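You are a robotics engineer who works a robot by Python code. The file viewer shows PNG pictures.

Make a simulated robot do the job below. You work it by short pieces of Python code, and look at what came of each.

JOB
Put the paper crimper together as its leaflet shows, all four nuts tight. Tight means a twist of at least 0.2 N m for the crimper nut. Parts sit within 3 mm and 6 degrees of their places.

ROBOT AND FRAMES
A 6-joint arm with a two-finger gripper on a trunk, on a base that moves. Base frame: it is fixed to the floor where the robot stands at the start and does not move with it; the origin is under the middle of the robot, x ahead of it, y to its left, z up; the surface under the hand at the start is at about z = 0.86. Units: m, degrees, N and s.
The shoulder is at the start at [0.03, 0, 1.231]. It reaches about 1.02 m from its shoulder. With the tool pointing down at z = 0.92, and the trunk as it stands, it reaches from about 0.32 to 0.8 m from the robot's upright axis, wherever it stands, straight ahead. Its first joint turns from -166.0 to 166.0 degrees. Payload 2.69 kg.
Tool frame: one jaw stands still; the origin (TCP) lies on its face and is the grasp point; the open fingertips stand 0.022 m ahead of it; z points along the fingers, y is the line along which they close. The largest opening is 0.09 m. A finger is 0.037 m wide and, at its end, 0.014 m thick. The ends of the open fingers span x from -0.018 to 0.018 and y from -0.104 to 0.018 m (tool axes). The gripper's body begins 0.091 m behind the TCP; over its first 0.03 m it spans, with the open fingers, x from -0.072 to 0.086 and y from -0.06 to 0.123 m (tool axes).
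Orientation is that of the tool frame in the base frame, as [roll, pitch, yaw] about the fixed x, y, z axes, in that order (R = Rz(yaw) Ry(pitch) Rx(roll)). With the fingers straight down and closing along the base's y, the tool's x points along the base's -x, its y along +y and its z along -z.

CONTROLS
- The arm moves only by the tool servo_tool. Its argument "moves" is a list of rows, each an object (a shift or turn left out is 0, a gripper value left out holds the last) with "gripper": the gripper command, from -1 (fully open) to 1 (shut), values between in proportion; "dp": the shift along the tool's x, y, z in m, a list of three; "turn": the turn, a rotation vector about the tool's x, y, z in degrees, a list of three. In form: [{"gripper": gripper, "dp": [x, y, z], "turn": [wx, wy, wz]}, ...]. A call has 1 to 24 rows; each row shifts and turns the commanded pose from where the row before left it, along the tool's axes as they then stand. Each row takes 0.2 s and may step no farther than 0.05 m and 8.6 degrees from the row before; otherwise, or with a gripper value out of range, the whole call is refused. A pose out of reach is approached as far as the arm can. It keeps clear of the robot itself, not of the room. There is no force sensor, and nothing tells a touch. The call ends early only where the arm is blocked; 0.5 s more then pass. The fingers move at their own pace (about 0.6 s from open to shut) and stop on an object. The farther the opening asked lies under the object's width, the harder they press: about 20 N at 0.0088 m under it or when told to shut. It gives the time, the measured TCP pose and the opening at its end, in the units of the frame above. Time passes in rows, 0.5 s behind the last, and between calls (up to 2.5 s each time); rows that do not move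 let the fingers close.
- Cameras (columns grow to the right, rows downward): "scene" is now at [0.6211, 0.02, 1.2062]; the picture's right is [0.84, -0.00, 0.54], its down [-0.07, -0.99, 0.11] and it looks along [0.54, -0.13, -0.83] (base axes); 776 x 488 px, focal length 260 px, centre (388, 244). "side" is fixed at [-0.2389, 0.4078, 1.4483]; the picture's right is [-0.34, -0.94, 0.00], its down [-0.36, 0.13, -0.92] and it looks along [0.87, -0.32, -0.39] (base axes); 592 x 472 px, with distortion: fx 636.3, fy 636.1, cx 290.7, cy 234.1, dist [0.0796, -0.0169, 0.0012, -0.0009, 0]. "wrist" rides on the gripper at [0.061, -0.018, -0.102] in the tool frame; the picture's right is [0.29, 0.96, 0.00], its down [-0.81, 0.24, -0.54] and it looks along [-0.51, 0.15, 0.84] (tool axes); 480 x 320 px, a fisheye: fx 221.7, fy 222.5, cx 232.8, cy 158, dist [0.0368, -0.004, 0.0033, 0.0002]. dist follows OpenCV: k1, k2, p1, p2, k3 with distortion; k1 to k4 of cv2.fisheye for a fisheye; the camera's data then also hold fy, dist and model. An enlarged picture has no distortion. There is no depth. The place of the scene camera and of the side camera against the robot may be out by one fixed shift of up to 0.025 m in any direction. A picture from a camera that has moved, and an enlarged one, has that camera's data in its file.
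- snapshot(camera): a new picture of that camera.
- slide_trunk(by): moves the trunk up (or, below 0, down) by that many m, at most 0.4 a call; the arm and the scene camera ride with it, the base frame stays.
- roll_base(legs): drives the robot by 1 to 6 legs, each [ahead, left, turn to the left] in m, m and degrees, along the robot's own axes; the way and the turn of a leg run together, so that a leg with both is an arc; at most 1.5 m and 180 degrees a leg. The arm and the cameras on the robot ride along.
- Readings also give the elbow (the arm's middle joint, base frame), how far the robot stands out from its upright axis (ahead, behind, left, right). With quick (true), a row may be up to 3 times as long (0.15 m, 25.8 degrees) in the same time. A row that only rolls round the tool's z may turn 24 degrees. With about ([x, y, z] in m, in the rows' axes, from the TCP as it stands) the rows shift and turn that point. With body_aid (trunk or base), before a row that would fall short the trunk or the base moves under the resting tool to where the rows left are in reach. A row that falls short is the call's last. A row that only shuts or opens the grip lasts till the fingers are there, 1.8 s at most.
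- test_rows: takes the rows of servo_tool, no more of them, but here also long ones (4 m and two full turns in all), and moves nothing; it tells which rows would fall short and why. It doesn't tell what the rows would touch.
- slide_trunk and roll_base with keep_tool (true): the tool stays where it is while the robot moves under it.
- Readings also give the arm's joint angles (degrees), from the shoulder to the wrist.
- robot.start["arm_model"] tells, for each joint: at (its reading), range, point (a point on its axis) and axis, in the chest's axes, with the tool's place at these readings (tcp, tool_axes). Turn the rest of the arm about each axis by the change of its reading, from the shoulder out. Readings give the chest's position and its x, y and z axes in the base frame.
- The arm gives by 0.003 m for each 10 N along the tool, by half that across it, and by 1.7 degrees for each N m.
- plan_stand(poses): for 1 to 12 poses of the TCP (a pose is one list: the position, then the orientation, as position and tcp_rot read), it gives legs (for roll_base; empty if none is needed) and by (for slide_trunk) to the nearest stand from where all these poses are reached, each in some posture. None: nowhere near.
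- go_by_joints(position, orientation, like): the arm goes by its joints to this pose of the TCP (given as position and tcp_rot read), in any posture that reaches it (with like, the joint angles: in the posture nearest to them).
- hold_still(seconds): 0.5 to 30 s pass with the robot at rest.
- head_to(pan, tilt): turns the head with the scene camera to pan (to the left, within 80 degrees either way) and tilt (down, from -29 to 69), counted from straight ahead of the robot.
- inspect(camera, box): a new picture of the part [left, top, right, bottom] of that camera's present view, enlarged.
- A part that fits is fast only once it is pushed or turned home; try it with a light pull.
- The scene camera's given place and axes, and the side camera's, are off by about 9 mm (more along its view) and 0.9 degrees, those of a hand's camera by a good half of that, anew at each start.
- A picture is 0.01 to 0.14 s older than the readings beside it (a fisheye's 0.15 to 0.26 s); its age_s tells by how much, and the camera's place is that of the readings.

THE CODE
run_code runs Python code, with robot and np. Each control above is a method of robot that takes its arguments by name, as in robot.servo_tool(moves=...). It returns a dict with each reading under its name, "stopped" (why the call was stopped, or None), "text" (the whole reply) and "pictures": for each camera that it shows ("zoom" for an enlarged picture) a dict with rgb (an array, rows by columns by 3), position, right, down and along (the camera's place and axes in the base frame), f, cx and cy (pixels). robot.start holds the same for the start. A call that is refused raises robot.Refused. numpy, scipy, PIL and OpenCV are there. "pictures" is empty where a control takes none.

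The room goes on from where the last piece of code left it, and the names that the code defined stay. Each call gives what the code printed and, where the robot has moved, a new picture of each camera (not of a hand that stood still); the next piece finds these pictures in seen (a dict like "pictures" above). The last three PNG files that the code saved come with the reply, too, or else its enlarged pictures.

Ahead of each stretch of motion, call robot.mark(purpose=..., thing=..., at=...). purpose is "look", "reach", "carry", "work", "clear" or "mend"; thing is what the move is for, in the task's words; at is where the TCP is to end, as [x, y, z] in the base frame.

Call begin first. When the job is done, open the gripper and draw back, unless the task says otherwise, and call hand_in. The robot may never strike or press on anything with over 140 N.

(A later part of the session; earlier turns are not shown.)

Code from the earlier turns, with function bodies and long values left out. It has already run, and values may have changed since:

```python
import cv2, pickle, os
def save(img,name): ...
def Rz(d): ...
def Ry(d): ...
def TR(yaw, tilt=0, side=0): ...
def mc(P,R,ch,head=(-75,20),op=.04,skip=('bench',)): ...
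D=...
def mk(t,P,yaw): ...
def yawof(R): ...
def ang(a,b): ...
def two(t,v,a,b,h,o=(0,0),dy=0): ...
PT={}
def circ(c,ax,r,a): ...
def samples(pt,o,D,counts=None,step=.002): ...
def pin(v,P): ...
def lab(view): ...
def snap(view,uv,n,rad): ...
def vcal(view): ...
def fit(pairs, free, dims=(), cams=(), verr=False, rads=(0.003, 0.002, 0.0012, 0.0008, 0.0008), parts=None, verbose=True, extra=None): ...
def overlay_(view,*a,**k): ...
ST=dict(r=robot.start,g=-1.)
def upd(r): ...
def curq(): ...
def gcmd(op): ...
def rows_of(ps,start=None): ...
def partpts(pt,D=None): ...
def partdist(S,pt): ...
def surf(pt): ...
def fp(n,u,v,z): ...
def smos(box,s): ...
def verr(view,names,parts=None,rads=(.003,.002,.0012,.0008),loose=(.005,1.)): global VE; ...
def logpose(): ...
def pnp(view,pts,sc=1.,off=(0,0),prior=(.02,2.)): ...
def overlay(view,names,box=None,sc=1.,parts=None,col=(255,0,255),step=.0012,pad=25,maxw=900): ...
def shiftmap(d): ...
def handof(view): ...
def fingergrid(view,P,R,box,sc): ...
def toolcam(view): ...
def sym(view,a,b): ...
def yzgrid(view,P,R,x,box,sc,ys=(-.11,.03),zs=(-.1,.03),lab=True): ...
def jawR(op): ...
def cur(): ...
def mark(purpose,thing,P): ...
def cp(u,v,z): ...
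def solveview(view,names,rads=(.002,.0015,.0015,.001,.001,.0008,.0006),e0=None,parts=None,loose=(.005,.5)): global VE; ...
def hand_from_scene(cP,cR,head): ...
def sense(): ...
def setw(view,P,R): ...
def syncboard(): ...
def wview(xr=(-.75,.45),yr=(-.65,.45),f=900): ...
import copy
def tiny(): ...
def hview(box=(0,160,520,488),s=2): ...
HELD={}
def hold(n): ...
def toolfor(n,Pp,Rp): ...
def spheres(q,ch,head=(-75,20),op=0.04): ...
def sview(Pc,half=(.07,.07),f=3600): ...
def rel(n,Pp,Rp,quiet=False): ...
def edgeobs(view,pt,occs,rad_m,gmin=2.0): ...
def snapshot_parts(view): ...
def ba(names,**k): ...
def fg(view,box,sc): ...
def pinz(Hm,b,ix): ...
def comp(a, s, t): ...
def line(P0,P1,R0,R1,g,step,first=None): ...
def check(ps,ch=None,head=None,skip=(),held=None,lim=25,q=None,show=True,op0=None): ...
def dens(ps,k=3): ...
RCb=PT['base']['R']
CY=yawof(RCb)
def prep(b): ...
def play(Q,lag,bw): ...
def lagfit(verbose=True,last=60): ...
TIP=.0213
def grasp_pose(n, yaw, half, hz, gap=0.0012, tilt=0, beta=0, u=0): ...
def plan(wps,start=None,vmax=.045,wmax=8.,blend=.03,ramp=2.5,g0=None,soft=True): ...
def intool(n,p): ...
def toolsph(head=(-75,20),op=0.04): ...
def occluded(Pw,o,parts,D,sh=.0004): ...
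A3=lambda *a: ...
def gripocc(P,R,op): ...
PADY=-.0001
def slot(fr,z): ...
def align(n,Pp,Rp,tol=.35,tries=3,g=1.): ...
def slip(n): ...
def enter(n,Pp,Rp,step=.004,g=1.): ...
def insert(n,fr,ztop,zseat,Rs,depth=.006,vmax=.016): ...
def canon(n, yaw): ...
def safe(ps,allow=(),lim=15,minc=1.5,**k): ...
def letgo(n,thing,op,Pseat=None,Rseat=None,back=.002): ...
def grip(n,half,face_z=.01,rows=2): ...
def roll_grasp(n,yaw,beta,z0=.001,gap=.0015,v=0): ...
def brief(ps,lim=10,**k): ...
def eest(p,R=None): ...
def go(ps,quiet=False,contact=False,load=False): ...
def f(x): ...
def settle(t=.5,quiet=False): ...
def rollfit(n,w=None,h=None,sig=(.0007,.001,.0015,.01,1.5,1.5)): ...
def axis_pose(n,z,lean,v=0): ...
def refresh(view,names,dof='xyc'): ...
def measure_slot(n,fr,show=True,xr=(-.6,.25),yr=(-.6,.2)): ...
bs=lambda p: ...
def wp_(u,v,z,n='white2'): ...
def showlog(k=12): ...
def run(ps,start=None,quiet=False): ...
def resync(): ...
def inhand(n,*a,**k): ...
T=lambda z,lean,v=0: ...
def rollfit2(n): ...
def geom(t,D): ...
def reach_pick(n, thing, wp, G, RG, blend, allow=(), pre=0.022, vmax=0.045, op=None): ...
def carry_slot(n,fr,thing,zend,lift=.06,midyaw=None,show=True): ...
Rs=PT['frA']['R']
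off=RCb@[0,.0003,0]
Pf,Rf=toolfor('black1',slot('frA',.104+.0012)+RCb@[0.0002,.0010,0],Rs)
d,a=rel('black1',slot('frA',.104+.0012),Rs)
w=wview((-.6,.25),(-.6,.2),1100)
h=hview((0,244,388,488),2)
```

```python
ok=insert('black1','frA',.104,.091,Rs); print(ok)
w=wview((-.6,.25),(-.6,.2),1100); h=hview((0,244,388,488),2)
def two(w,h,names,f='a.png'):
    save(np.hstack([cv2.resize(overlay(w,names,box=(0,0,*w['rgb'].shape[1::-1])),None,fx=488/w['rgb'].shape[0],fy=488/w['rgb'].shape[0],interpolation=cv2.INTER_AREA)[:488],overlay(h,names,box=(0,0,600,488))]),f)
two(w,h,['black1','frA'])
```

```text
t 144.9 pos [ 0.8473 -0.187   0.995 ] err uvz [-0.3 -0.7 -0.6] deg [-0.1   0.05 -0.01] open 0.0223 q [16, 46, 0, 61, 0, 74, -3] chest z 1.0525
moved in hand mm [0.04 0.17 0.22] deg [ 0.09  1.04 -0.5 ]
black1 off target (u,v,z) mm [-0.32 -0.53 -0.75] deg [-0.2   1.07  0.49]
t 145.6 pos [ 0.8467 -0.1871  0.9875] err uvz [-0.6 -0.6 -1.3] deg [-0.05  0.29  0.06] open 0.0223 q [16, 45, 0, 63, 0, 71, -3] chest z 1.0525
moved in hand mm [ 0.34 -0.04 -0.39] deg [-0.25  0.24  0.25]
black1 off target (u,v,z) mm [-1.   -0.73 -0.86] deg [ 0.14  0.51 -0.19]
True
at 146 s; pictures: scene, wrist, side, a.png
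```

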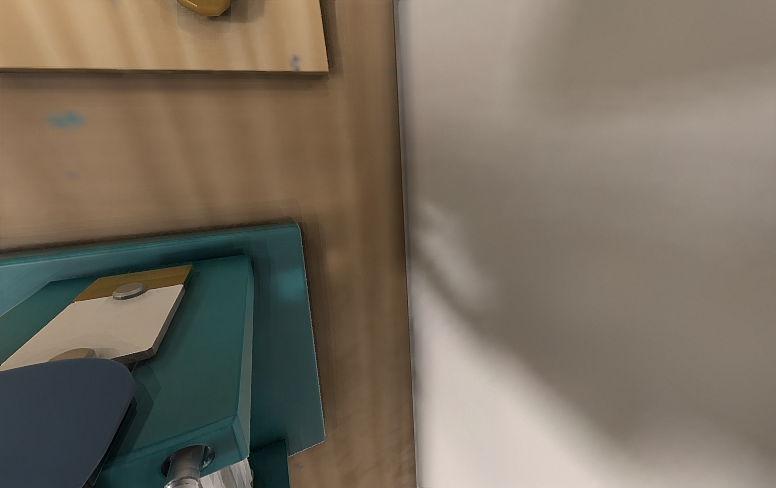

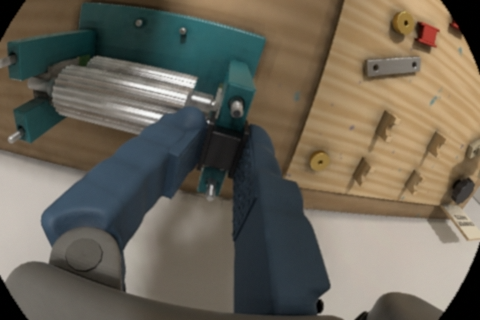

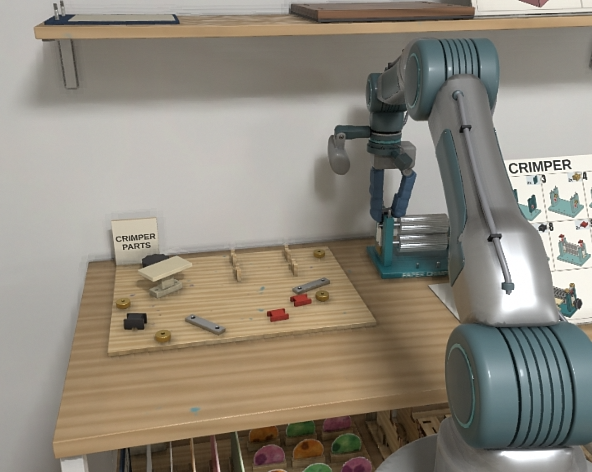

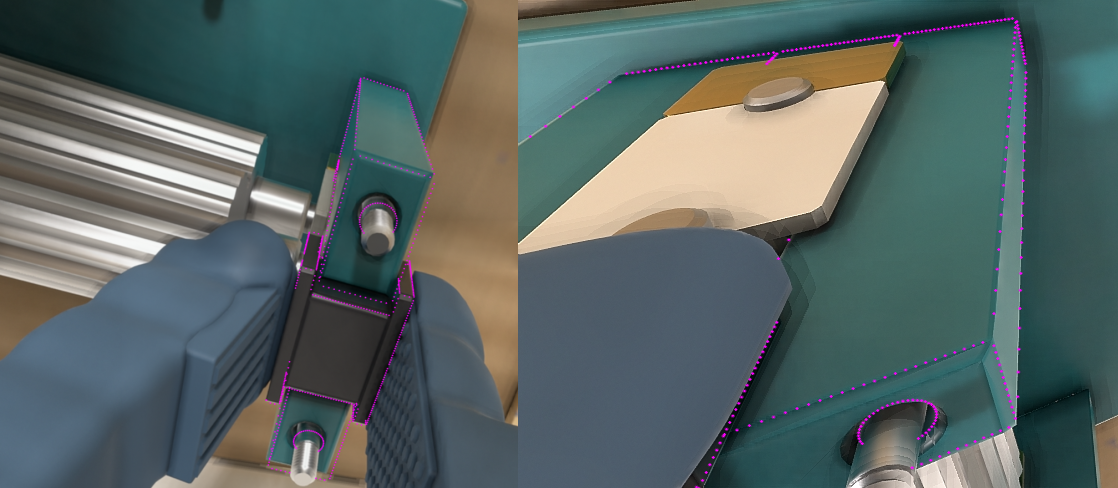

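```python
letgo('black1','first black cap',.029,slot('frA',.0745),Rs,back=.001)
w=wview((-.6,.25),(-.6,.2),1100); h=hview((0,244,388,488),2)
two(w,h,['black1','frA'])
print(PT['black2'],D)
```

```text
opened 0.0284
{'t': 'black', 'P': array([0.7528, 0.331 , 0.8677]), 'R': array([[ 0.3473, -0.9378,  0.    ],
       [ 0.9378,  0.3473,  0.    ],
       [ 0.    ,  0.    ,  1.    ]])} {'fH': 0.1041142389044111, 'fT': 0.00797398838558713, 'fO': 0.03994967190810915, 'fI': 0.012502844579510486, 'fS': 0.014461542922345083, 'sp': 0.02900565288710444, 'sv': 0.07995513403271837, 'fh': 0.003652779704972444, 'bx': 0.01184463867912252, 'by': 0.008579479393608236, 'bX': 0.01696813797867074, 'bY': 0.011627584171927063, 'gr': 0.00506467298874508, 'hbrass': 0.019441804531361802, 'hwhite': 0.04006586620686894, 'hblack': 0.019396273143283186, 'hred': 0.009460840013058133, 'sL': 0.04000545468958105, 'sW': 0.009006223712296044, 'sH': 0.00696171302813626, 'sh': 0.003717475599351064, 'nR': 0.012678555431950372, 'nH': 0.011521777693913007, 'nh': 0.0031340938284452964, 'rR': 0.020252235740814847, 'rL': 0.0498999116151458, 'cR': 0.007931115036769644, 'cL': 0.06662265382746484, 'aR': 0.004987489720500368, 'aS': 0.0942847108084886, 'aL': 0.11248148060393721, 'BU': 0.06932685081884832, 'BV': 0.09943755771452428, 'BH': 0.012185990624125675, 'pH': 0.1206, 'pR': 0.002930230723226931, 'gU': -0.054991157289572414, 'gV': 0.02201799187479375, 'gH': 0.010798201119691578, 'tU': 0.02464549728899029, 'tV': 0.044842785976608915, 'tH': 0.054548165742988985, 'tT': 0.007369717940522548, 'tO': -0.003076751843423621, 'fU': 0.011972107861616928, 'fV': 0.030020262698067297, 'fZ': 0.011864359052704486, 'cU': 0.007622939806879568, 'cV': 0.013867061148082704, 'kR': 0.028013709112834406, 'kH': 0.028960787897061004, 'kT': 0.01263517517231888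, 'hR': 0.011920047036858594}
at 147 s; pictures: scene, wrist, side, a.png
```

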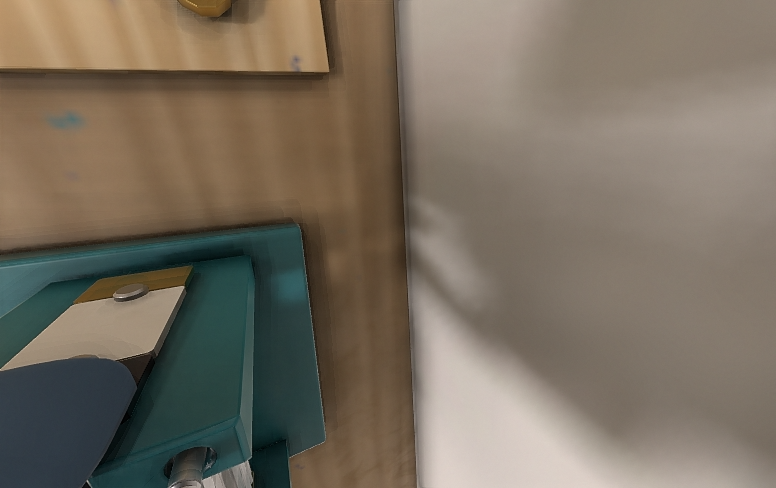

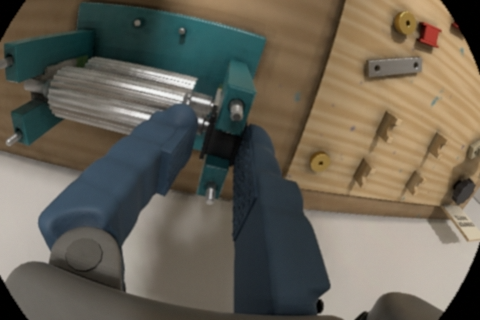

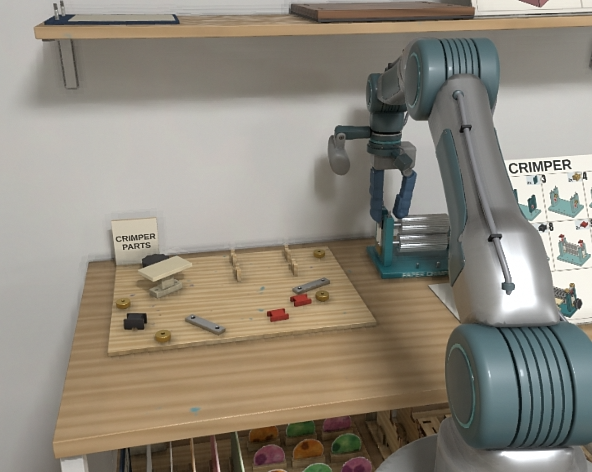

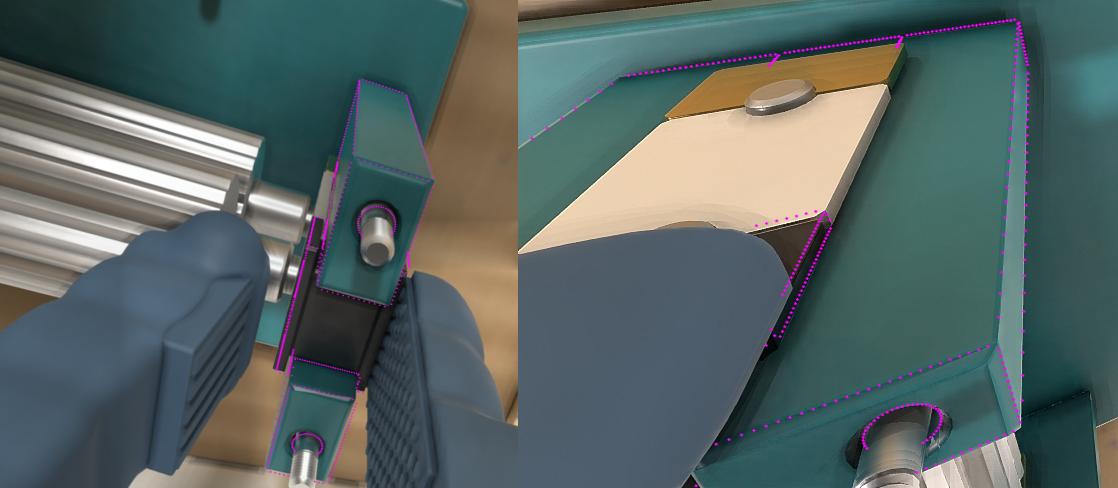

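```python
n='black2'; y=canon(n,69); G,RG=grasp_pose(n,y,D['bY'],.002,gap=.0018)
P,R=cur()
wp=[(P+[0,0,.028],R,.03),(P+RCb@[0,.10,.028],Rz(10)@R,.034),(G+[-.005,-.05,.095],Rz(-8)@RG,.036)]
Gp=G+[0,0,.022]; ps=plan(wp+[(Gp,RG,.036)],vmax=.045,blend=[.012,.04,.04])
safe(ps+[(G,RG,ps[-1][2])],allow=('board:fix','board:mov',n+':fix'),lim=20); print(len(ps))
```

```text
rows 36 ik err 0.0000 q end [-31.  46.  79.  -0.  56. -39.] max dq [2. 2. 3. 0. 1. 2.] {'black2:fix': (1.6, 35), 'board:fix': (2.2, 35), 'frA:fix': (2.8, 0), 'board:mov': (4.6, 35), 'black1:fix': (5.8, 0), 'rollB:mov': (7.3, 0), 'black2:mov': (8.9, 35), 'base:mov': (9.4, 3), 'frA:mov': (10, 0), 'black1:mov': (13, 0), 'base:fix': (14, 0)}
17
at 147 s; pictures: none, as the robot has not moved
```

```python
if reach_pick(n,'second black cap',wp,G,RG,[.012,.04,.04],op=.036):
    w=wview((-.6,.25),(-.6,.2),1100); h=hview((0,244,388,488),2)
    b0=copy.deepcopy(PT[n]); fit([(w,[n]),(h,[n])],{n:'xyc'},rads=(.002,.0012,.0008,.0006),verbose=False); print((PT[n]['P']-b0['P'])*1000,yawof(PT[n]['R']@b0['R'].T))
    print('face',intool(n,(0,D['bY'],.01)),'foot',intool(n,(0,D['bY'],0)))
    two(w,h,[n])
```

```text
rows 36 ik err 0.0000 q end [-31.  46.  79.  -0.  56. -39.] max dq [2. 2. 3. 0. 1. 2.] {'black2:fix': (1.6, 35), 'board:fix': (2.2, 35), 'frA:fix': (2.8, 0), 'board:mov': (4.6, 35), 'black1:fix': (5.8, 0), 'rollB:mov': (7.3, 0), 'black2:mov': (8.9, 35), 'base:mov': (9.4, 3), 'frA:mov': (10, 0), 'black1:mov': (13, 0)}
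t 151.2 pos [0.7414 0.3352 0.9138] err uvz [ 1.4 -0.3  0.8] deg [-0.22  0.18  0.  ] open 0.0349 q [-31, 44, 0, 78, 0, 58, -38] chest z 1.0516
t 152.4 pos [0.7405 0.3364 0.8907] err uvz [ 0.3  0.7 -0.3] deg [ 0.19  0.06 -0.  ] open 0.0349 q [-31, 45, 0, 79, 0, 56, -39] chest z 1.0516
[-0.1061 -0.3407  0.    ] -0.12093808884368812
face [ 1.1438 -1.7818 13.029 ] foot [ 1.1709 -1.8027 23.0289]
at 152 s; pictures: scene, wrist, side, a.png
```

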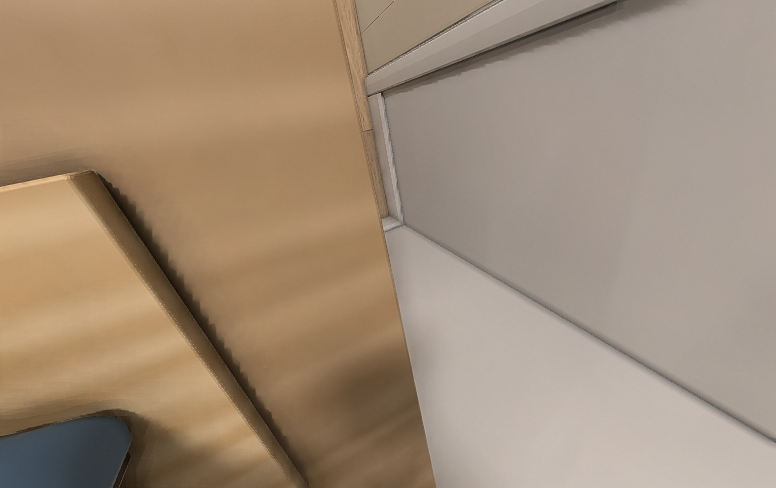

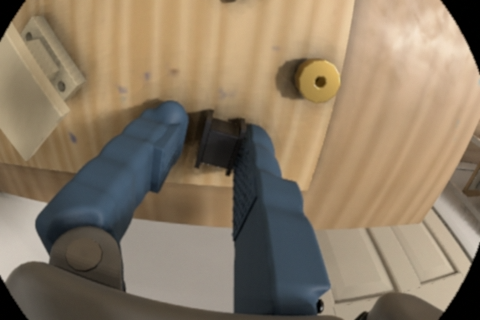

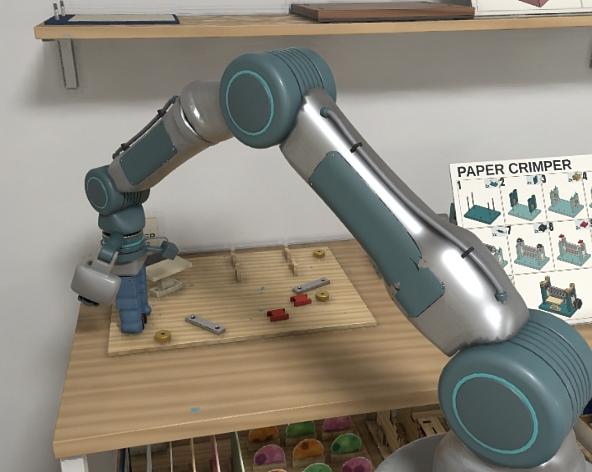

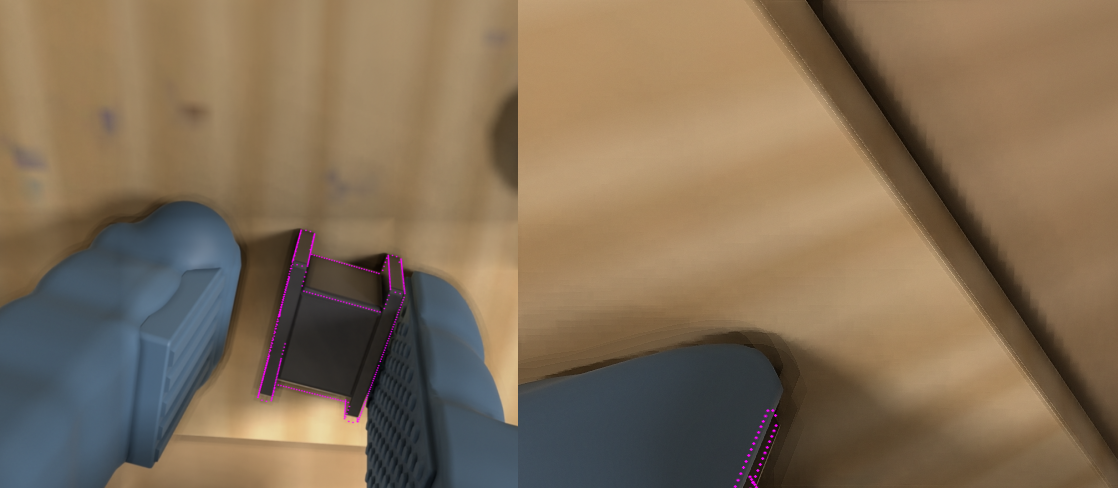

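```python
r=grip(n,D['bY'])
w=wview((-.5,.2),(-.45,.2),1200); h=hview((0,330,260,488),3); inhand(n,[w,h],sig=(.0006,.0005,.0003,1,1,1)); print(HELD[n][0]*1000)
two(w,hview((0,244,388,488),2),[n])
Rs=PT['frB']['R']
for z in(.095,.093,.092,.091,.090):
    Pf,Rf=toolfor(n,slot('frB',z),Rs); print(z,end=' '); check([(Pf,Rf,1.)],held=n,lim=6)
```

```text
face in tool [ 1.14 -1.78 13.03]
t 153.4 pos [0.7418 0.3365 0.8908] err uvz [-0.2  0.5  0. ] deg [-0.05  0.05  0.  ] open 0.0222 q [-31, 45, 0, 79, 0, 56, -39] chest z 1.0516
black2  [752.3 331.3 867.7] [-0.4  -0.26 69.76] n 109 mad 0.11 sd [ 0.14  0.19  0.22 13.19  9.88  5.62]
moved in hand mm [-0.46  0.09  0.01] deg [ 0.4  -0.26 -0.2 ]
[  1.2042 -11.6675  23.0432]
0.095 rows 1 ik err 0.0000 q end [ 29.  52.  51.   1.  78. -16.] max dq  {'frB/held': (0.6, 0), 'frB:mov': (2.6, 0), 'frB:fix': (3.5, 0), 'rollB:fix': (5.3, 0)}
0.093 rows 1 ik err 0.0000 q end [ 29.  52.  51.   1.  78. -16.] max dq  {'frB/held': (0.6, 0), 'frB:mov': (1.8, 0), 'frB:fix': (3.5, 0), 'rollB:fix': (3.7, 0)}
0.092 rows 1 ik err 0.0000 q end [ 29.  52.  51.   1.  78. -16.] max dq  {'frB/held': (0.6, 0), 'frB:mov': (1.5, 0), 'rollB:fix': (3.0, 0), 'frB:fix': (3.5, 0)}
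0.091 rows 1 ik err 0.0000 q end [ 29.  52.  51.   1.  77. -16.] max dq  {'frB/held': (0.6, 0), 'frB:mov': (1.3, 0), 'rollB:fix': (2.2, 0), 'frB:fix': (3.5, 0)}
0.09 rows 1 ik err 0.0000 q end [ 29.  52.  51.   1.  77. -16.] max dq  {'frB/held': (0.6, 0), 'frB:mov': (1.1, 0), 'rollB:fix': (1.6, 0), 'frB:fix': (3.5, 0)}
at 153 s; pictures: scene, wrist, side, a.png
```

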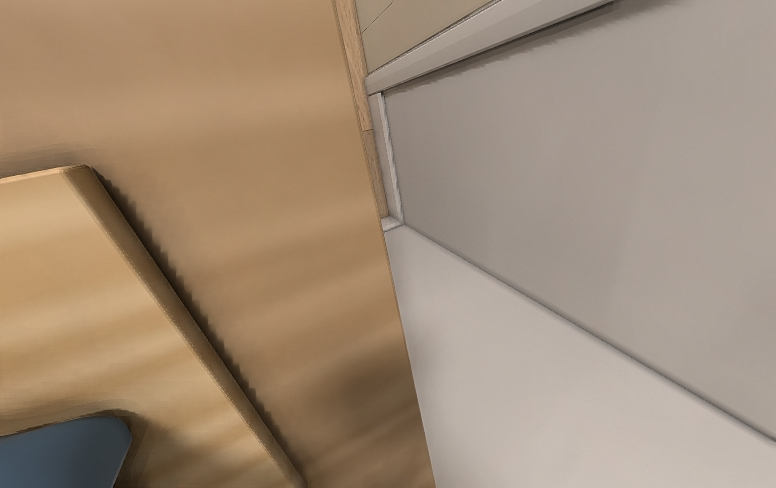

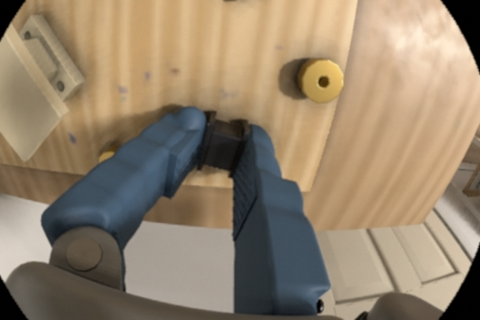

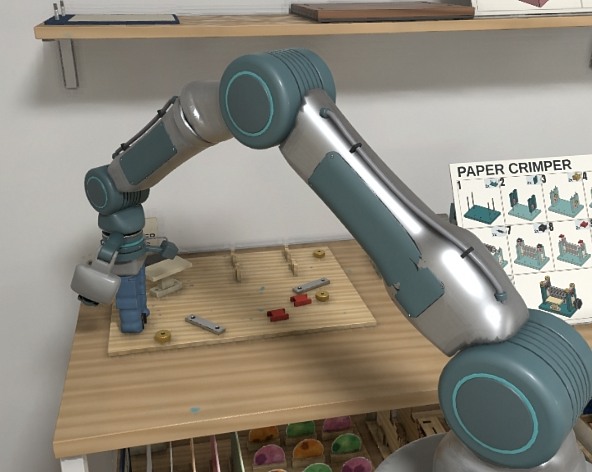

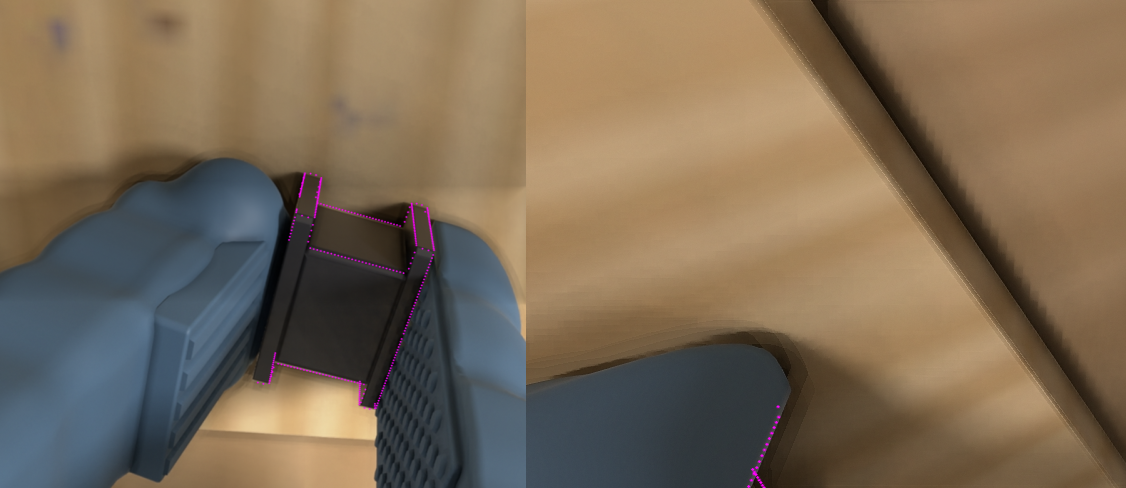

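```python
ok=carry_slot(n,'frB','second black cap',.092,lift=.06,midyaw=12); print(ok)
```

```text
rows 42 ik err 0.0000 q end [ 29.  51.  49.   1.  80. -16.] max dq [2. 2. 3. 0. 2. 2.] {'frB/held': (4.9, 41), 'board/held': (8.4, 0), 'base/held': (8.6, 38), 'frB:fix': (9.1, 41), 'base:mov': (9.4, 37), 'board:fix': (10, 0), 'frB:mov': (12, 38), 'board:mov': (14, 0), 'base:fix': (14, 41), 'shelf:arm': (15, 27)}
t 158.8 pos [ 0.81   -0.3447  1.0064] err uvz [ 0.1 -1.3 -0.5] deg [-0.09  0.04 -0.14] open 0.0222 q [29, 50, 0, 51, 0, 79, -16] chest z 1.0518
moved in hand mm [ 0.21  0.   -0.54] deg [-0.19 -0.13 -0.02]
frame moved [-0.26  0.45  0.  ] 0.11
black2 off target (u,v,z) mm [  0.09  -1.77 109.09] deg [ 0.09 -0.12 -0.23]
True
at 159 s; pictures: scene, wrist, side, a.png
```

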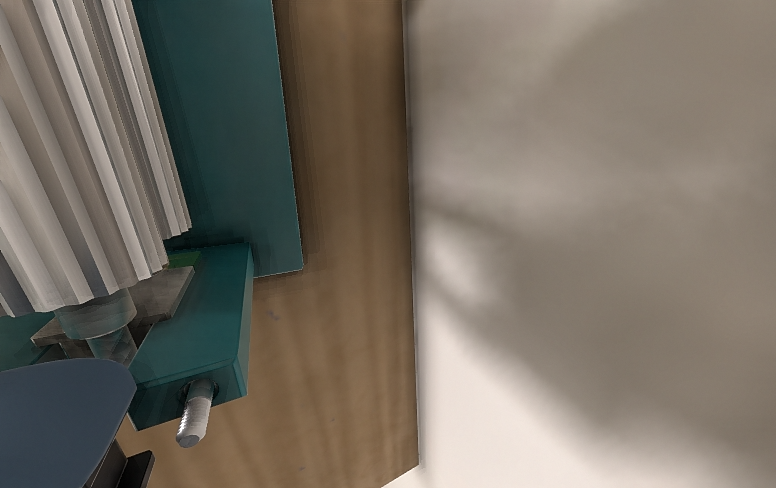

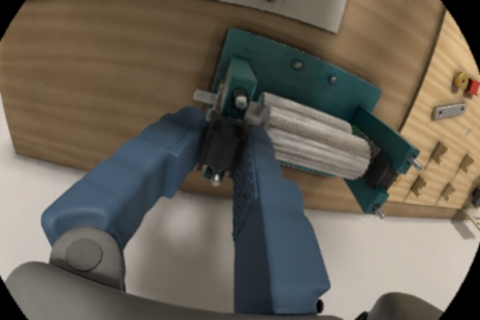

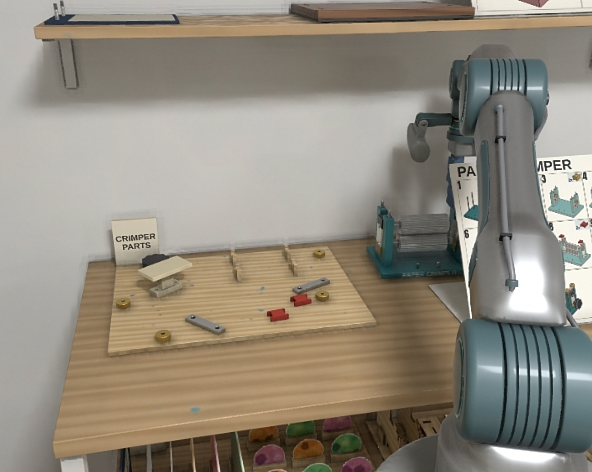

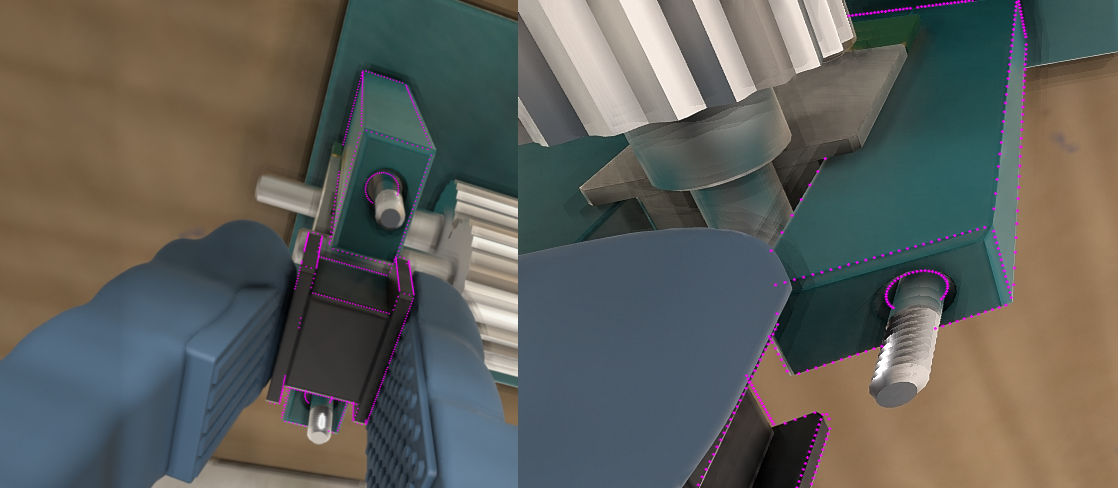

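```python
Rs=PT['frB']['R']
Pf,Rf=toolfor(n,slot('frB',.104+.0018),Rs); go([(Pf,Rf,1.)],quiet=True); d,a=rel(n,slot('frB',.104+.0018),Rs)
if np.abs(d[:2]).max()<.65:
    ok=insert(n,'frB',.104,.0925,Rs); print(ok)
w=wview((-.6,.25),(-.6,.2),1100); h=hview((0,244,388,488),2); two(w,h,[n,'frB'])
```

```text
black2 off target (u,v,z) mm [-0.28 -0.38 -0.52] deg [ 0.14  0.53 -0.22]
t 160.1 pos [ 0.8097 -0.3434  0.9945] err uvz [-0.5 -0.6 -0.8] deg [0.27 0.03 0.31] open 0.0222 q [29, 51, 0, 52, 0, 78, -16] chest z 1.0518
moved in hand mm [0.09 0.05 0.05] deg [-0.05  0.64 -0.01]
black2 off target (u,v,z) mm [-0.52 -0.44 -0.86] deg [0.3  0.73 0.33]
t 160.7 pos [ 0.8096 -0.343   0.9891] err uvz [-0.5 -0.2 -0.7] deg [-0.13  0.28 -0.19] open 0.0222 q [29, 50, 0, 54, 0, 76, -16] chest z 1.0518
moved in hand mm [ 0.07 -0.03 -0.18] deg [-0.03 -0.09 -0.09]
black2 off target (u,v,z) mm [-0.74 -0.27 -0.52] deg [-0.16  0.15 -0.1 ]
True
at 161 s; pictures: scene, wrist, side, a.png
```

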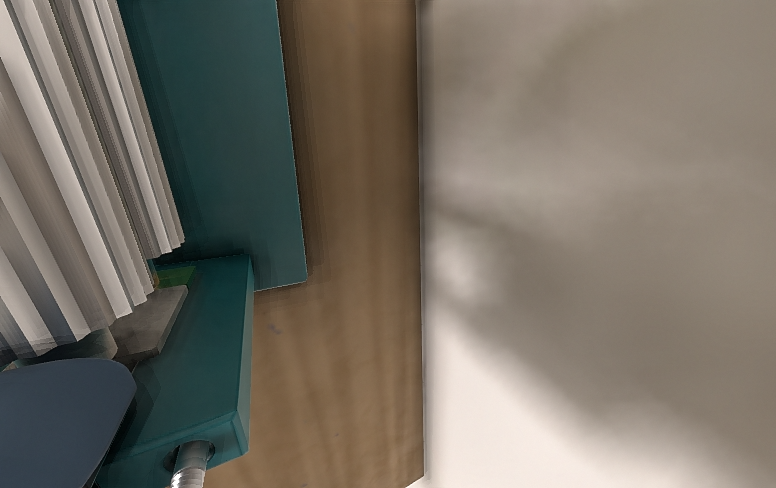

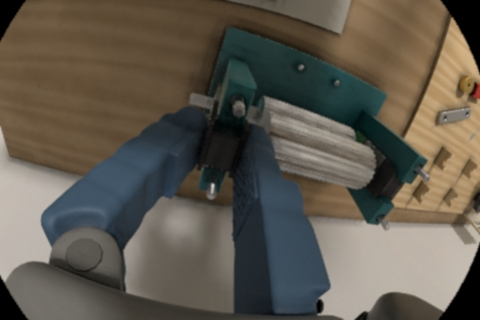

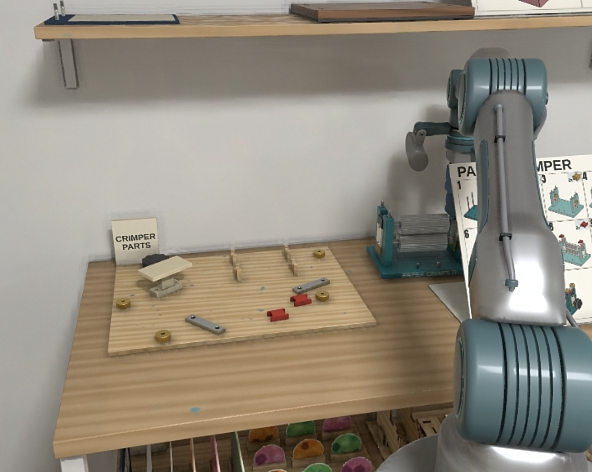

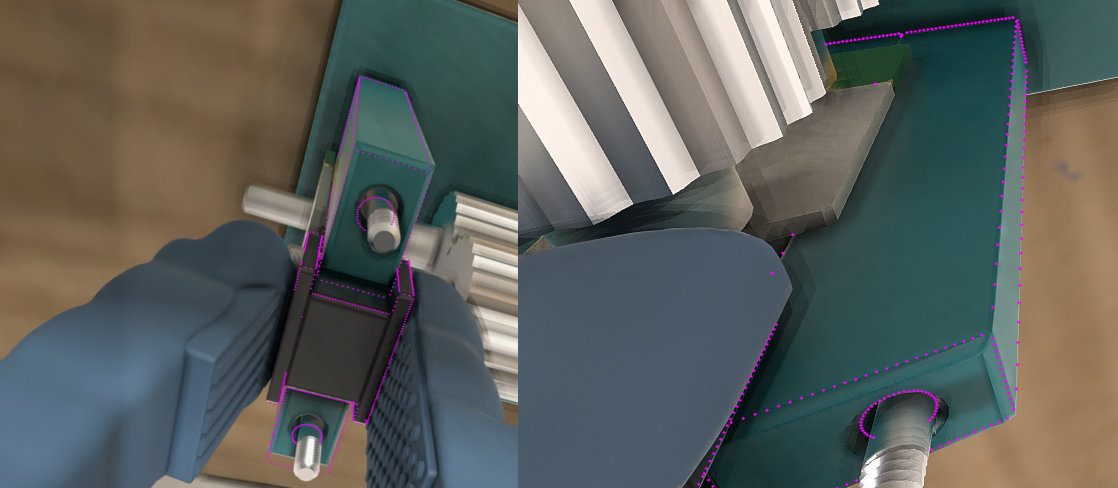

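```python
letgo(n,'second black cap',.029,slot('frB',.0745),Rs,back=.001)
w=wview((-.6,.25),(-.6,.2),1100); h=hview((0,244,388,488),2); two(w,h,[n,'frB'])
for k in['red1','red2','strap1','strap2','nutA','nutB','nutC','nutD']: print(k,PT[k]['P'],round(yawof(PT[k]['R']),1))
```

```text
opened 0.0286
red1 [0.6953 0.0893 0.8677] 89.5
red2 [0.7329 0.0312 0.8677] 91.9
strap1 [0.7098 0.2187 0.8677] 33.4
strap2 [ 0.7822 -0.0097  0.8677] -73.6
nutA [ 0.7316 -0.012   0.8677] 0.0
nutB [ 0.9131 -0.0795  0.8677] 0.0
nutC [0.6924 0.2938 0.8677] 0.0
nutD [0.8314 0.3432 0.8677] 0.0
at 162 s; pictures: scene, wrist, side, a.png
```

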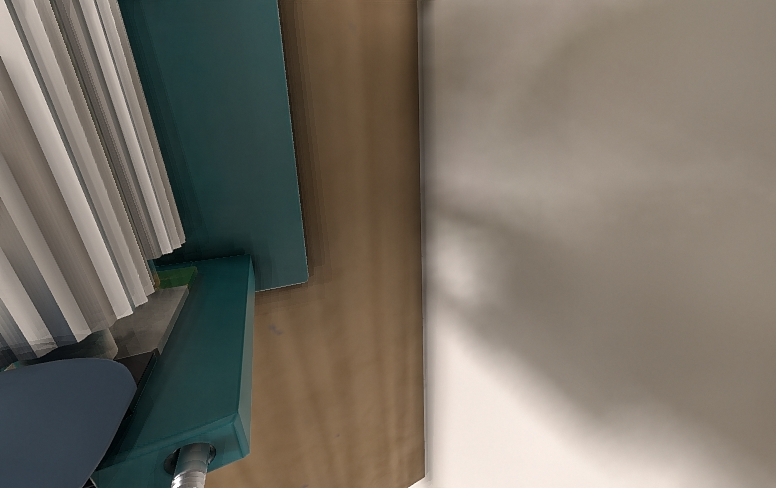

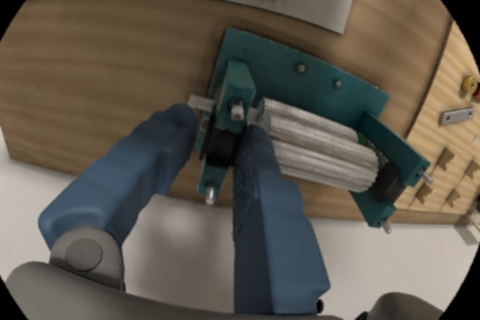

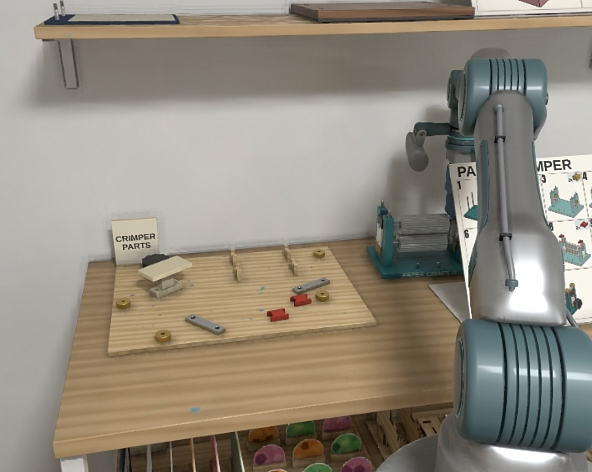

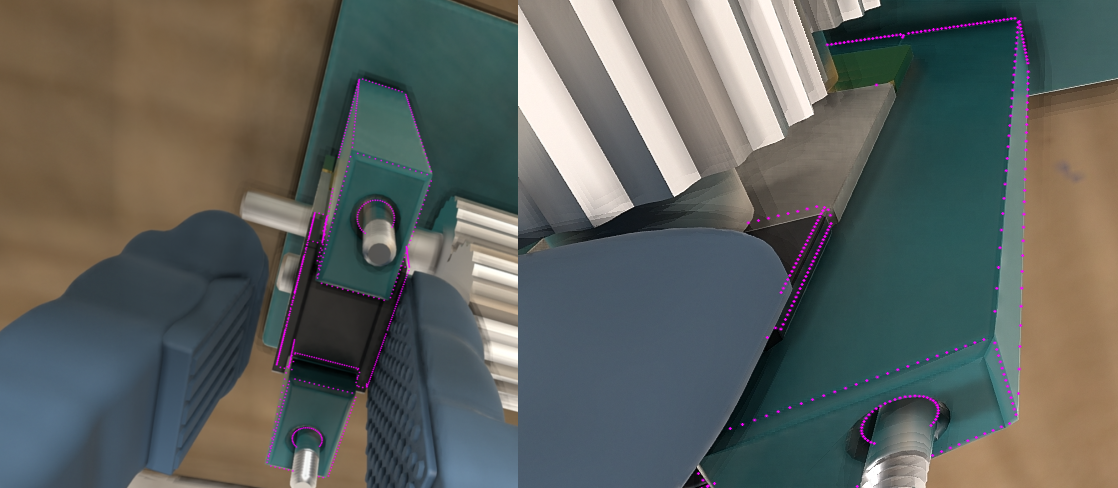

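```python
for n in['red1','red2']:
  for yw in(-90,90):
    for u in(-.01,0,.01):
        y=canon(n,yw); G,RG=grasp_pose(n,y,D['bY'],.0008,gap=.0018,beta=4,u=u); print(n,yw,u,end=' '); check([(G,RG,gcmd(.030))],lim=9)
```

```text
red1 -90 -0.01 rows 1 ik err 0.0000 q end [-11.  30. 108.  -1.  37. 103.] max dq  {'board:mov': (0.8, 0), 'red1:fix': (1.1, 0), 'board:fix': (1.3, 0), 'red1:mov': (3.7, 0)}
red1 -90 0 rows 1 ik err 0.0000 q end [-10.  30. 109.  -1.  37. 102.] max dq  {'board:mov': (0.8, 0), 'red1:fix': (1.1, 0), 'board:fix': (1.3, 0), 'red1:mov': (3.7, 0)}
red1 -90 0.01 rows 1 ik err 0.0000 q end [ -9.  30. 109.  -1.  37. 100.] max dq  {'board:mov': (0.8, 0), 'red1:fix': (1.1, 0), 'board:fix': (1.3, 0), 'red1:mov': (3.7, 0)}
red1 90 -0.01 rows 1 ik err 0.0000 q end [ -9.  31. 107.   1.  46. -81.] max dq  {'board:mov': (0.8, 0), 'red1:fix': (1.1, 0), 'board:fix': (1.3, 0), 'red1:mov': (3.7, 0)}
red1 90 0 rows 1 ik err 0.0000 q end [-10.  31. 107.   1.  46. -80.] max dq  {'board:mov': (0.8, 0), 'red1:fix': (1.1, 0), 'board:fix': (1.3, 0), 'red1:mov': (3.7, 0)}
red1 90 0.01 rows 1 ik err 0.0000 q end [-11.  31. 106.   1.  46. -79.] max dq  {'board:mov': (0.8, 0), 'red1:fix': (1.1, 0), 'board:fix': (1.3, 0), 'red1:mov': (3.7, 0)}
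red2 -90 -0.01 rows 1 ik err 0.0000 q end [ -4.  34. 102.  -0.  40.  93.] max dq  {'board:mov': (0.8, 0), 'strap2:fix': (1.1, 0), 'red2:fix': (1.1, 0), 'board:fix': (1.3, 0), 'red2:mov': (3.7, 0)}
red2 -90 0 rows 1 ik err 0.0000 q end [ -3.  33. 102.  -0.  40.  92.] max dq  {'strap2:fix': (-1.9, 0), 'board:mov': (0.8, 0), 'red2:fix': (1.1, 0), 'board:fix': (1.3, 0), 'red2:mov': (3.7, 0)}
red2 -90 0.01 rows 1 ik err 0.0000 q end [ -2.  33. 102.  -0.  40.  91.] max dq  {'strap2:fix': (-1.5, 0), 'board:mov': (0.8, 0), 'red2:fix': (1.1, 0), 'board:fix': (1.3, 0), 'red2:mov': (3.7, 0)}
red2 90 -0.01 rows 1 ik err 0.0000 q end [ -2.  34. 101.  -0.  49. -90.] max dq  {'strap2:mov': (-4.5, 0), 'board:mov': (0.8, 0), 'red2:fix': (1.1, 0), 'board:fix': (1.3, 0), 'red2:mov': (3.7, 0), 'nutA:fix': (7.5, 0)}
red2 90 0 rows 1 ik err 0.0000 q end [ -3.  34. 101.   0.  49. -89.] max dq  {'strap2:mov': (-4.9, 0), 'board:mov': (0.8, 0), 'red2:fix': (1.1, 0), 'board:fix': (1.3, 0), 'red2:mov': (3.7, 0)}
red2 90 0.01 rows 1 ik err 0.0000 q end [ -4.  35. 100.   0.  49. -88.] max dq  {'strap2:mov': (-0.9, 0), 'board:mov': (0.8, 0), 'red2:fix': (1.1, 0), 'board:fix': (1.3, 0), 'red2:mov': (3.7, 0)}
at 162 s; pictures: none, as the robot has not moved
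```

```python
n='red2'
for yw,us in((-90,(-.016,-.014,-.012)),(90,(.012,.014,.016))):
    for u in us:
      for be in(4,5):
        y=canon(n,yw); G,RG=grasp_pose(n,y,D['bY'],.0008,gap=.001,beta=be,u=u); print(n,yw,u,be,end=' '); check([(G,RG,gcmd(.029))],lim=9)
```

```text
red2 -90 -0.016 4 rows 1 ik err 0.0000 q end [ -5.  33. 102.  -0.  40.  94.] max dq  {'red2:fix': (0.3, 0), 'board:mov': (1.0, 0), 'board:fix': (1.3, 0), 'red2:mov': (3.6, 0), 'strap2:fix': (6.2, 0), 'red1:mov': (7.5, 0)}
red2 -90 -0.016 5 rows 1 ik err 0.0000 q end [ -5.  33. 103.  -1.  39.  94.] max dq  {'red2:fix': (0.2, 0), 'board:mov': (0.3, 0), 'board:fix': (1.3, 0), 'red2:mov': (3.7, 0), 'strap2:fix': (6.3, 0), 'red1:mov': (7.5, 0)}
red2 -90 -0.014 4 rows 1 ik err 0.0000 q end [ -5.  33. 102.  -0.  40.  93.] max dq  {'red2:fix': (0.3, 0), 'board:mov': (1.0, 0), 'board:fix': (1.3, 0), 'red2:mov': (3.6, 0), 'strap2:fix': (4.5, 0)}
red2 -90 -0.014 5 rows 1 ik err 0.0000 q end [ -5.  33. 103.  -1.  39.  93.] max dq  {'red2:fix': (0.2, 0), 'board:mov': (0.3, 0), 'board:fix': (1.3, 0), 'red2:mov': (3.7, 0), 'strap2:fix': (4.7, 0)}
red2 -90 -0.012 4 rows 1 ik err 0.0000 q end [ -5.  33. 103.  -0.  40.  93.] max dq  {'red2:fix': (0.3, 0), 'board:mov': (1.0, 0), 'board:fix': (1.3, 0), 'strap2:fix': (3.0, 0), 'red2:mov': (3.6, 0)}
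red2 -90 -0.012 5 rows 1 ik err 0.0000 q end [ -5.  33. 103.  -1.  39.  93.] max dq  {'red2:fix': (0.2, 0), 'board:mov': (0.3, 0), 'board:fix': (1.3, 0), 'strap2:fix': (3.1, 0), 'red2:mov': (3.7, 0)}
red2 90 0.012 4 rows 1 ik err 0.0000 q end [ -5.  35. 100.   0.  49. -87.] max dq  {'red2:fix': (0.3, 0), 'strap2:mov': (0.9, 0), 'board:mov': (1.0, 0), 'board:fix': (1.3, 0), 'red2:mov': (3.6, 0)}
red2 90 0.012 5 rows 1 ik err 0.0000 q end [ -5.  35.  99.   0.  50. -87.] max dq  {'red2:fix': (0.2, 0), 'board:mov': (0.3, 0), 'strap2:mov': (0.6, 0), 'board:fix': (1.3, 0), 'red2:mov': (3.7, 0)}
red2 90 0.014 4 rows 1 ik err 0.0000 q end [ -5.  35. 100.   0.  49. -87.] max dq  {'red2:fix': (0.3, 0), 'board:mov': (1.0, 0), 'board:fix': (1.3, 0), 'strap2:mov': (2.7, 0), 'red2:mov': (3.6, 0)}
red2 90 0.014 5 rows 1 ik err 0.0000 q end [ -5.  35.  99.   0.  50. -87.] max dq  {'red2:fix': (0.2, 0), 'board:mov': (0.3, 0), 'board:fix': (1.3, 0), 'strap2:mov': (2.5, 0), 'red2:mov': (3.7, 0)}
red2 90 0.016 4 rows 1 ik err 0.0000 q end [ -5.  35. 100.   0.  49. -87.] max dq  {'red2:fix': (0.3, 0), 'board:mov': (1.0, 0), 'board:fix': (1.3, 0), 'red2:mov': (3.6, 0), 'strap2:mov': (4.5, 0), 'red1:fix': (8.0, 0)}
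red2 90 0.016 5 rows 1 ik err 0.0000 q end [ -5.  35.  99.   0.  50. -87.] max dq  {'red2:fix': (0.2, 0), 'board:mov': (0.3, 0), 'board:fix': (1.3, 0), 'red2:mov': (3.7, 0), 'strap2:mov': (4.3, 0), 'red1:fix': (8.1, 0)}
at 162 s; pictures: none, as the robot has not moved
```

```python
n='red1'; y=canon(n,-90); G,RG=grasp_pose(n,y,D['bY'],.0007,gap=.0020,beta=4.5)
P,R=cur()
wp=[(P+[0,0,.030],R,.030),(cp(-.025,.04,.157),Rz(-10)@TR(CY,6),.032),(cp(-.07,.16,.150),TR(CY-35,4),.033),(G+[.005,-.04,.07],Rz(6)@RG,.034)]
bl=[.012,.04,.04,.035]
Gp=G+[0,0,.016]; ps=plan(wp+[(Gp,RG,.034)],vmax=.045,blend=bl)
safe(ps+[(G,RG,ps[-1][2])],allow=('board:fix','board:mov',n+':fix'),lim=20); print(len(ps))
```

```text
rows 32 ik err 0.0000 q end [-10.  30. 109.  -2.  37. 102.] max dq [2. 3. 5. 1. 3. 6.] {'board:mov': (-0.1, 31), 'board:fix': (1.2, 31), 'red1:fix': (1.2, 31), 'frB:fix': (3.2, 0), 'red1:mov': (7.5, 31), 'black2:fix': (7.9, 0), 'rollB:fix': (9.0, 0), 'frB:mov': (11, 0), 'base:mov': (11, 3), 'base:fix': (14, 0), 'black2:mov': (15, 0)}
15
at 162 s; pictures: none, as the robot has not moved
```

```python
G,RG=grasp_pose(n,y,D['bY'],.0008,gap=.0022,beta=4.2)
wp[-1]=(G+[.005,-.04,.07],Rz(6)@RG,.032)
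def reach_pick2(n,thing,wp,G,RG,blend,allow=(),pre=.016,op=None,show=True,names=None,vmax=.045):
    Gp=G+[0,0,pre]; ps=plan(wp+[(Gp,RG,op)],vmax=vmax,blend=blend)
    if not safe(ps+[(G,RG,ps[-1][2])],allow=tuple(allow)+(n+':fix','board:fix','board:mov'),lim=10): return False
    mark('reach',thing,G); go(ps); return True
if reach_pick2(n,'first red pad',wp,G,RG,bl,op=.032):
    w=wview((-.6,.25),(-.6,.2),1100); h=hview((0,244,388,488),2)
    b0=copy.deepcopy(PT[n]); fit([(w,[n]),(h,[n])],{n:'xyc'},rads=(.002,.0012,.0008,.0006),verbose=False); print((PT[n]['P']-b0['P'])*1000,yawof(PT[n]['R']@b0['R'].T))
    two(w,h,[n])
```

```text
rows 32 ik err 0.0000 q end [-10.  30. 109.  -1.  37. 102.] max dq [2. 3. 5. 1. 3. 6.] {'board:mov': (0.5, 31), 'board:fix': (1.3, 31), 'red1:fix': (1.5, 31), 'frB:fix': (3.2, 0), 'red1:mov': (5.3, 31), 'black2:fix': (7.9, 0), 'rollB:fix': (9.0, 0)}
t 165.6 pos [0.707  0.0887 0.906 ] err uvz [-0.5 -0.6  0.3] deg [ 0.14  0.36 -0.12] open 0.0322 q [-10, 28, 0, 109, -1, 39, 101] chest z 1.0517
[0.1543 0.2396 0.    ] 0.12237476267767176
at 166 s; pictures: scene, wrist, side, a.png
```

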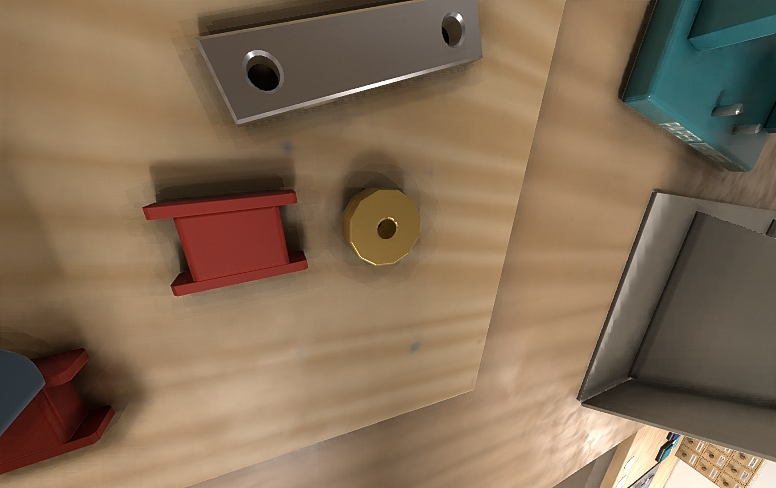

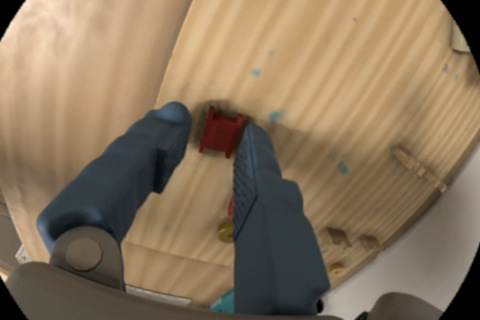

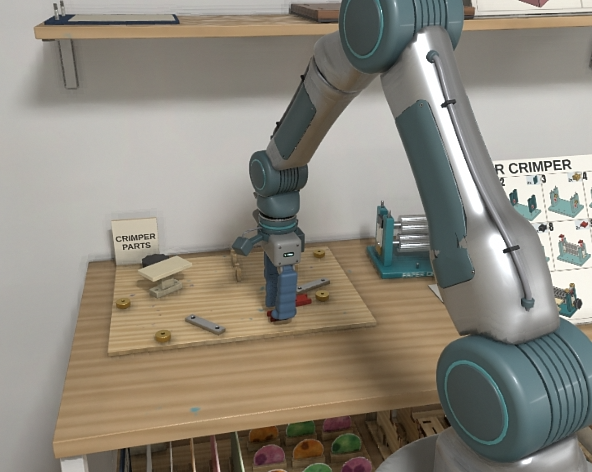

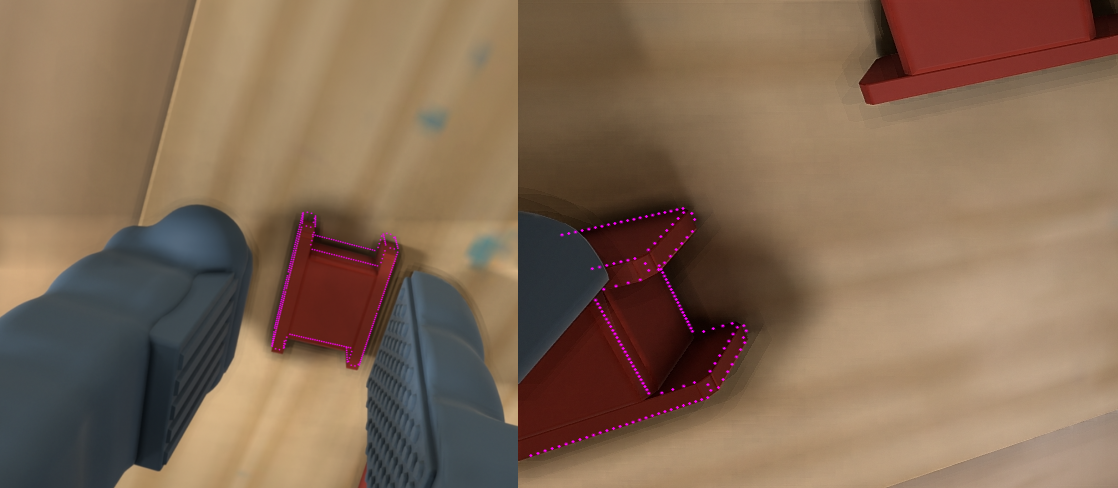

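```python
h=hview((100,0,540,320),2); refresh(h,['red2','nutA','strap2']); save(overlay(h,['red2','nutA','strap2']),'b.png')
G,RG=grasp_pose(n,yawof(PT[n]['R']),D['bY'],.0008,gap=.0020,beta=4.2)
go(plan([(G,RG)],vmax=.012,ramp=1.2))
P,R=cur(); print('tip height',((P+R@[0,PADY,TIP])[2]-PT[n]['P'][2])*1000,'top edge',intool(n,(0,D['bY'],D['hred'])))
w=wview((-.6,.25),(-.6,.2),1100); h=hview((0,244,388,488),2); two(w,h,[n])
```

```text
red2 [-0.09 -0.11  0.  ] -0.24; nutA [-0.03 -0.1   0.  ] 0.0; strap2 [-0.06  0.13  0.  ] -0.01; 
t 166.6 pos [0.7076 0.0893 0.8905] err uvz [ 0.1 -0.2  0.7] deg [ 0.06  0.03 -0.23] open 0.0322 q [-10, 30, 0, 109, -1, 37, 101] chest z 1.0517
tip height 1.5461464873410824 top edge [ 0.2151 -1.5239 13.2607]
at 167 s; pictures: scene, wrist, side, b.png, a.png
```

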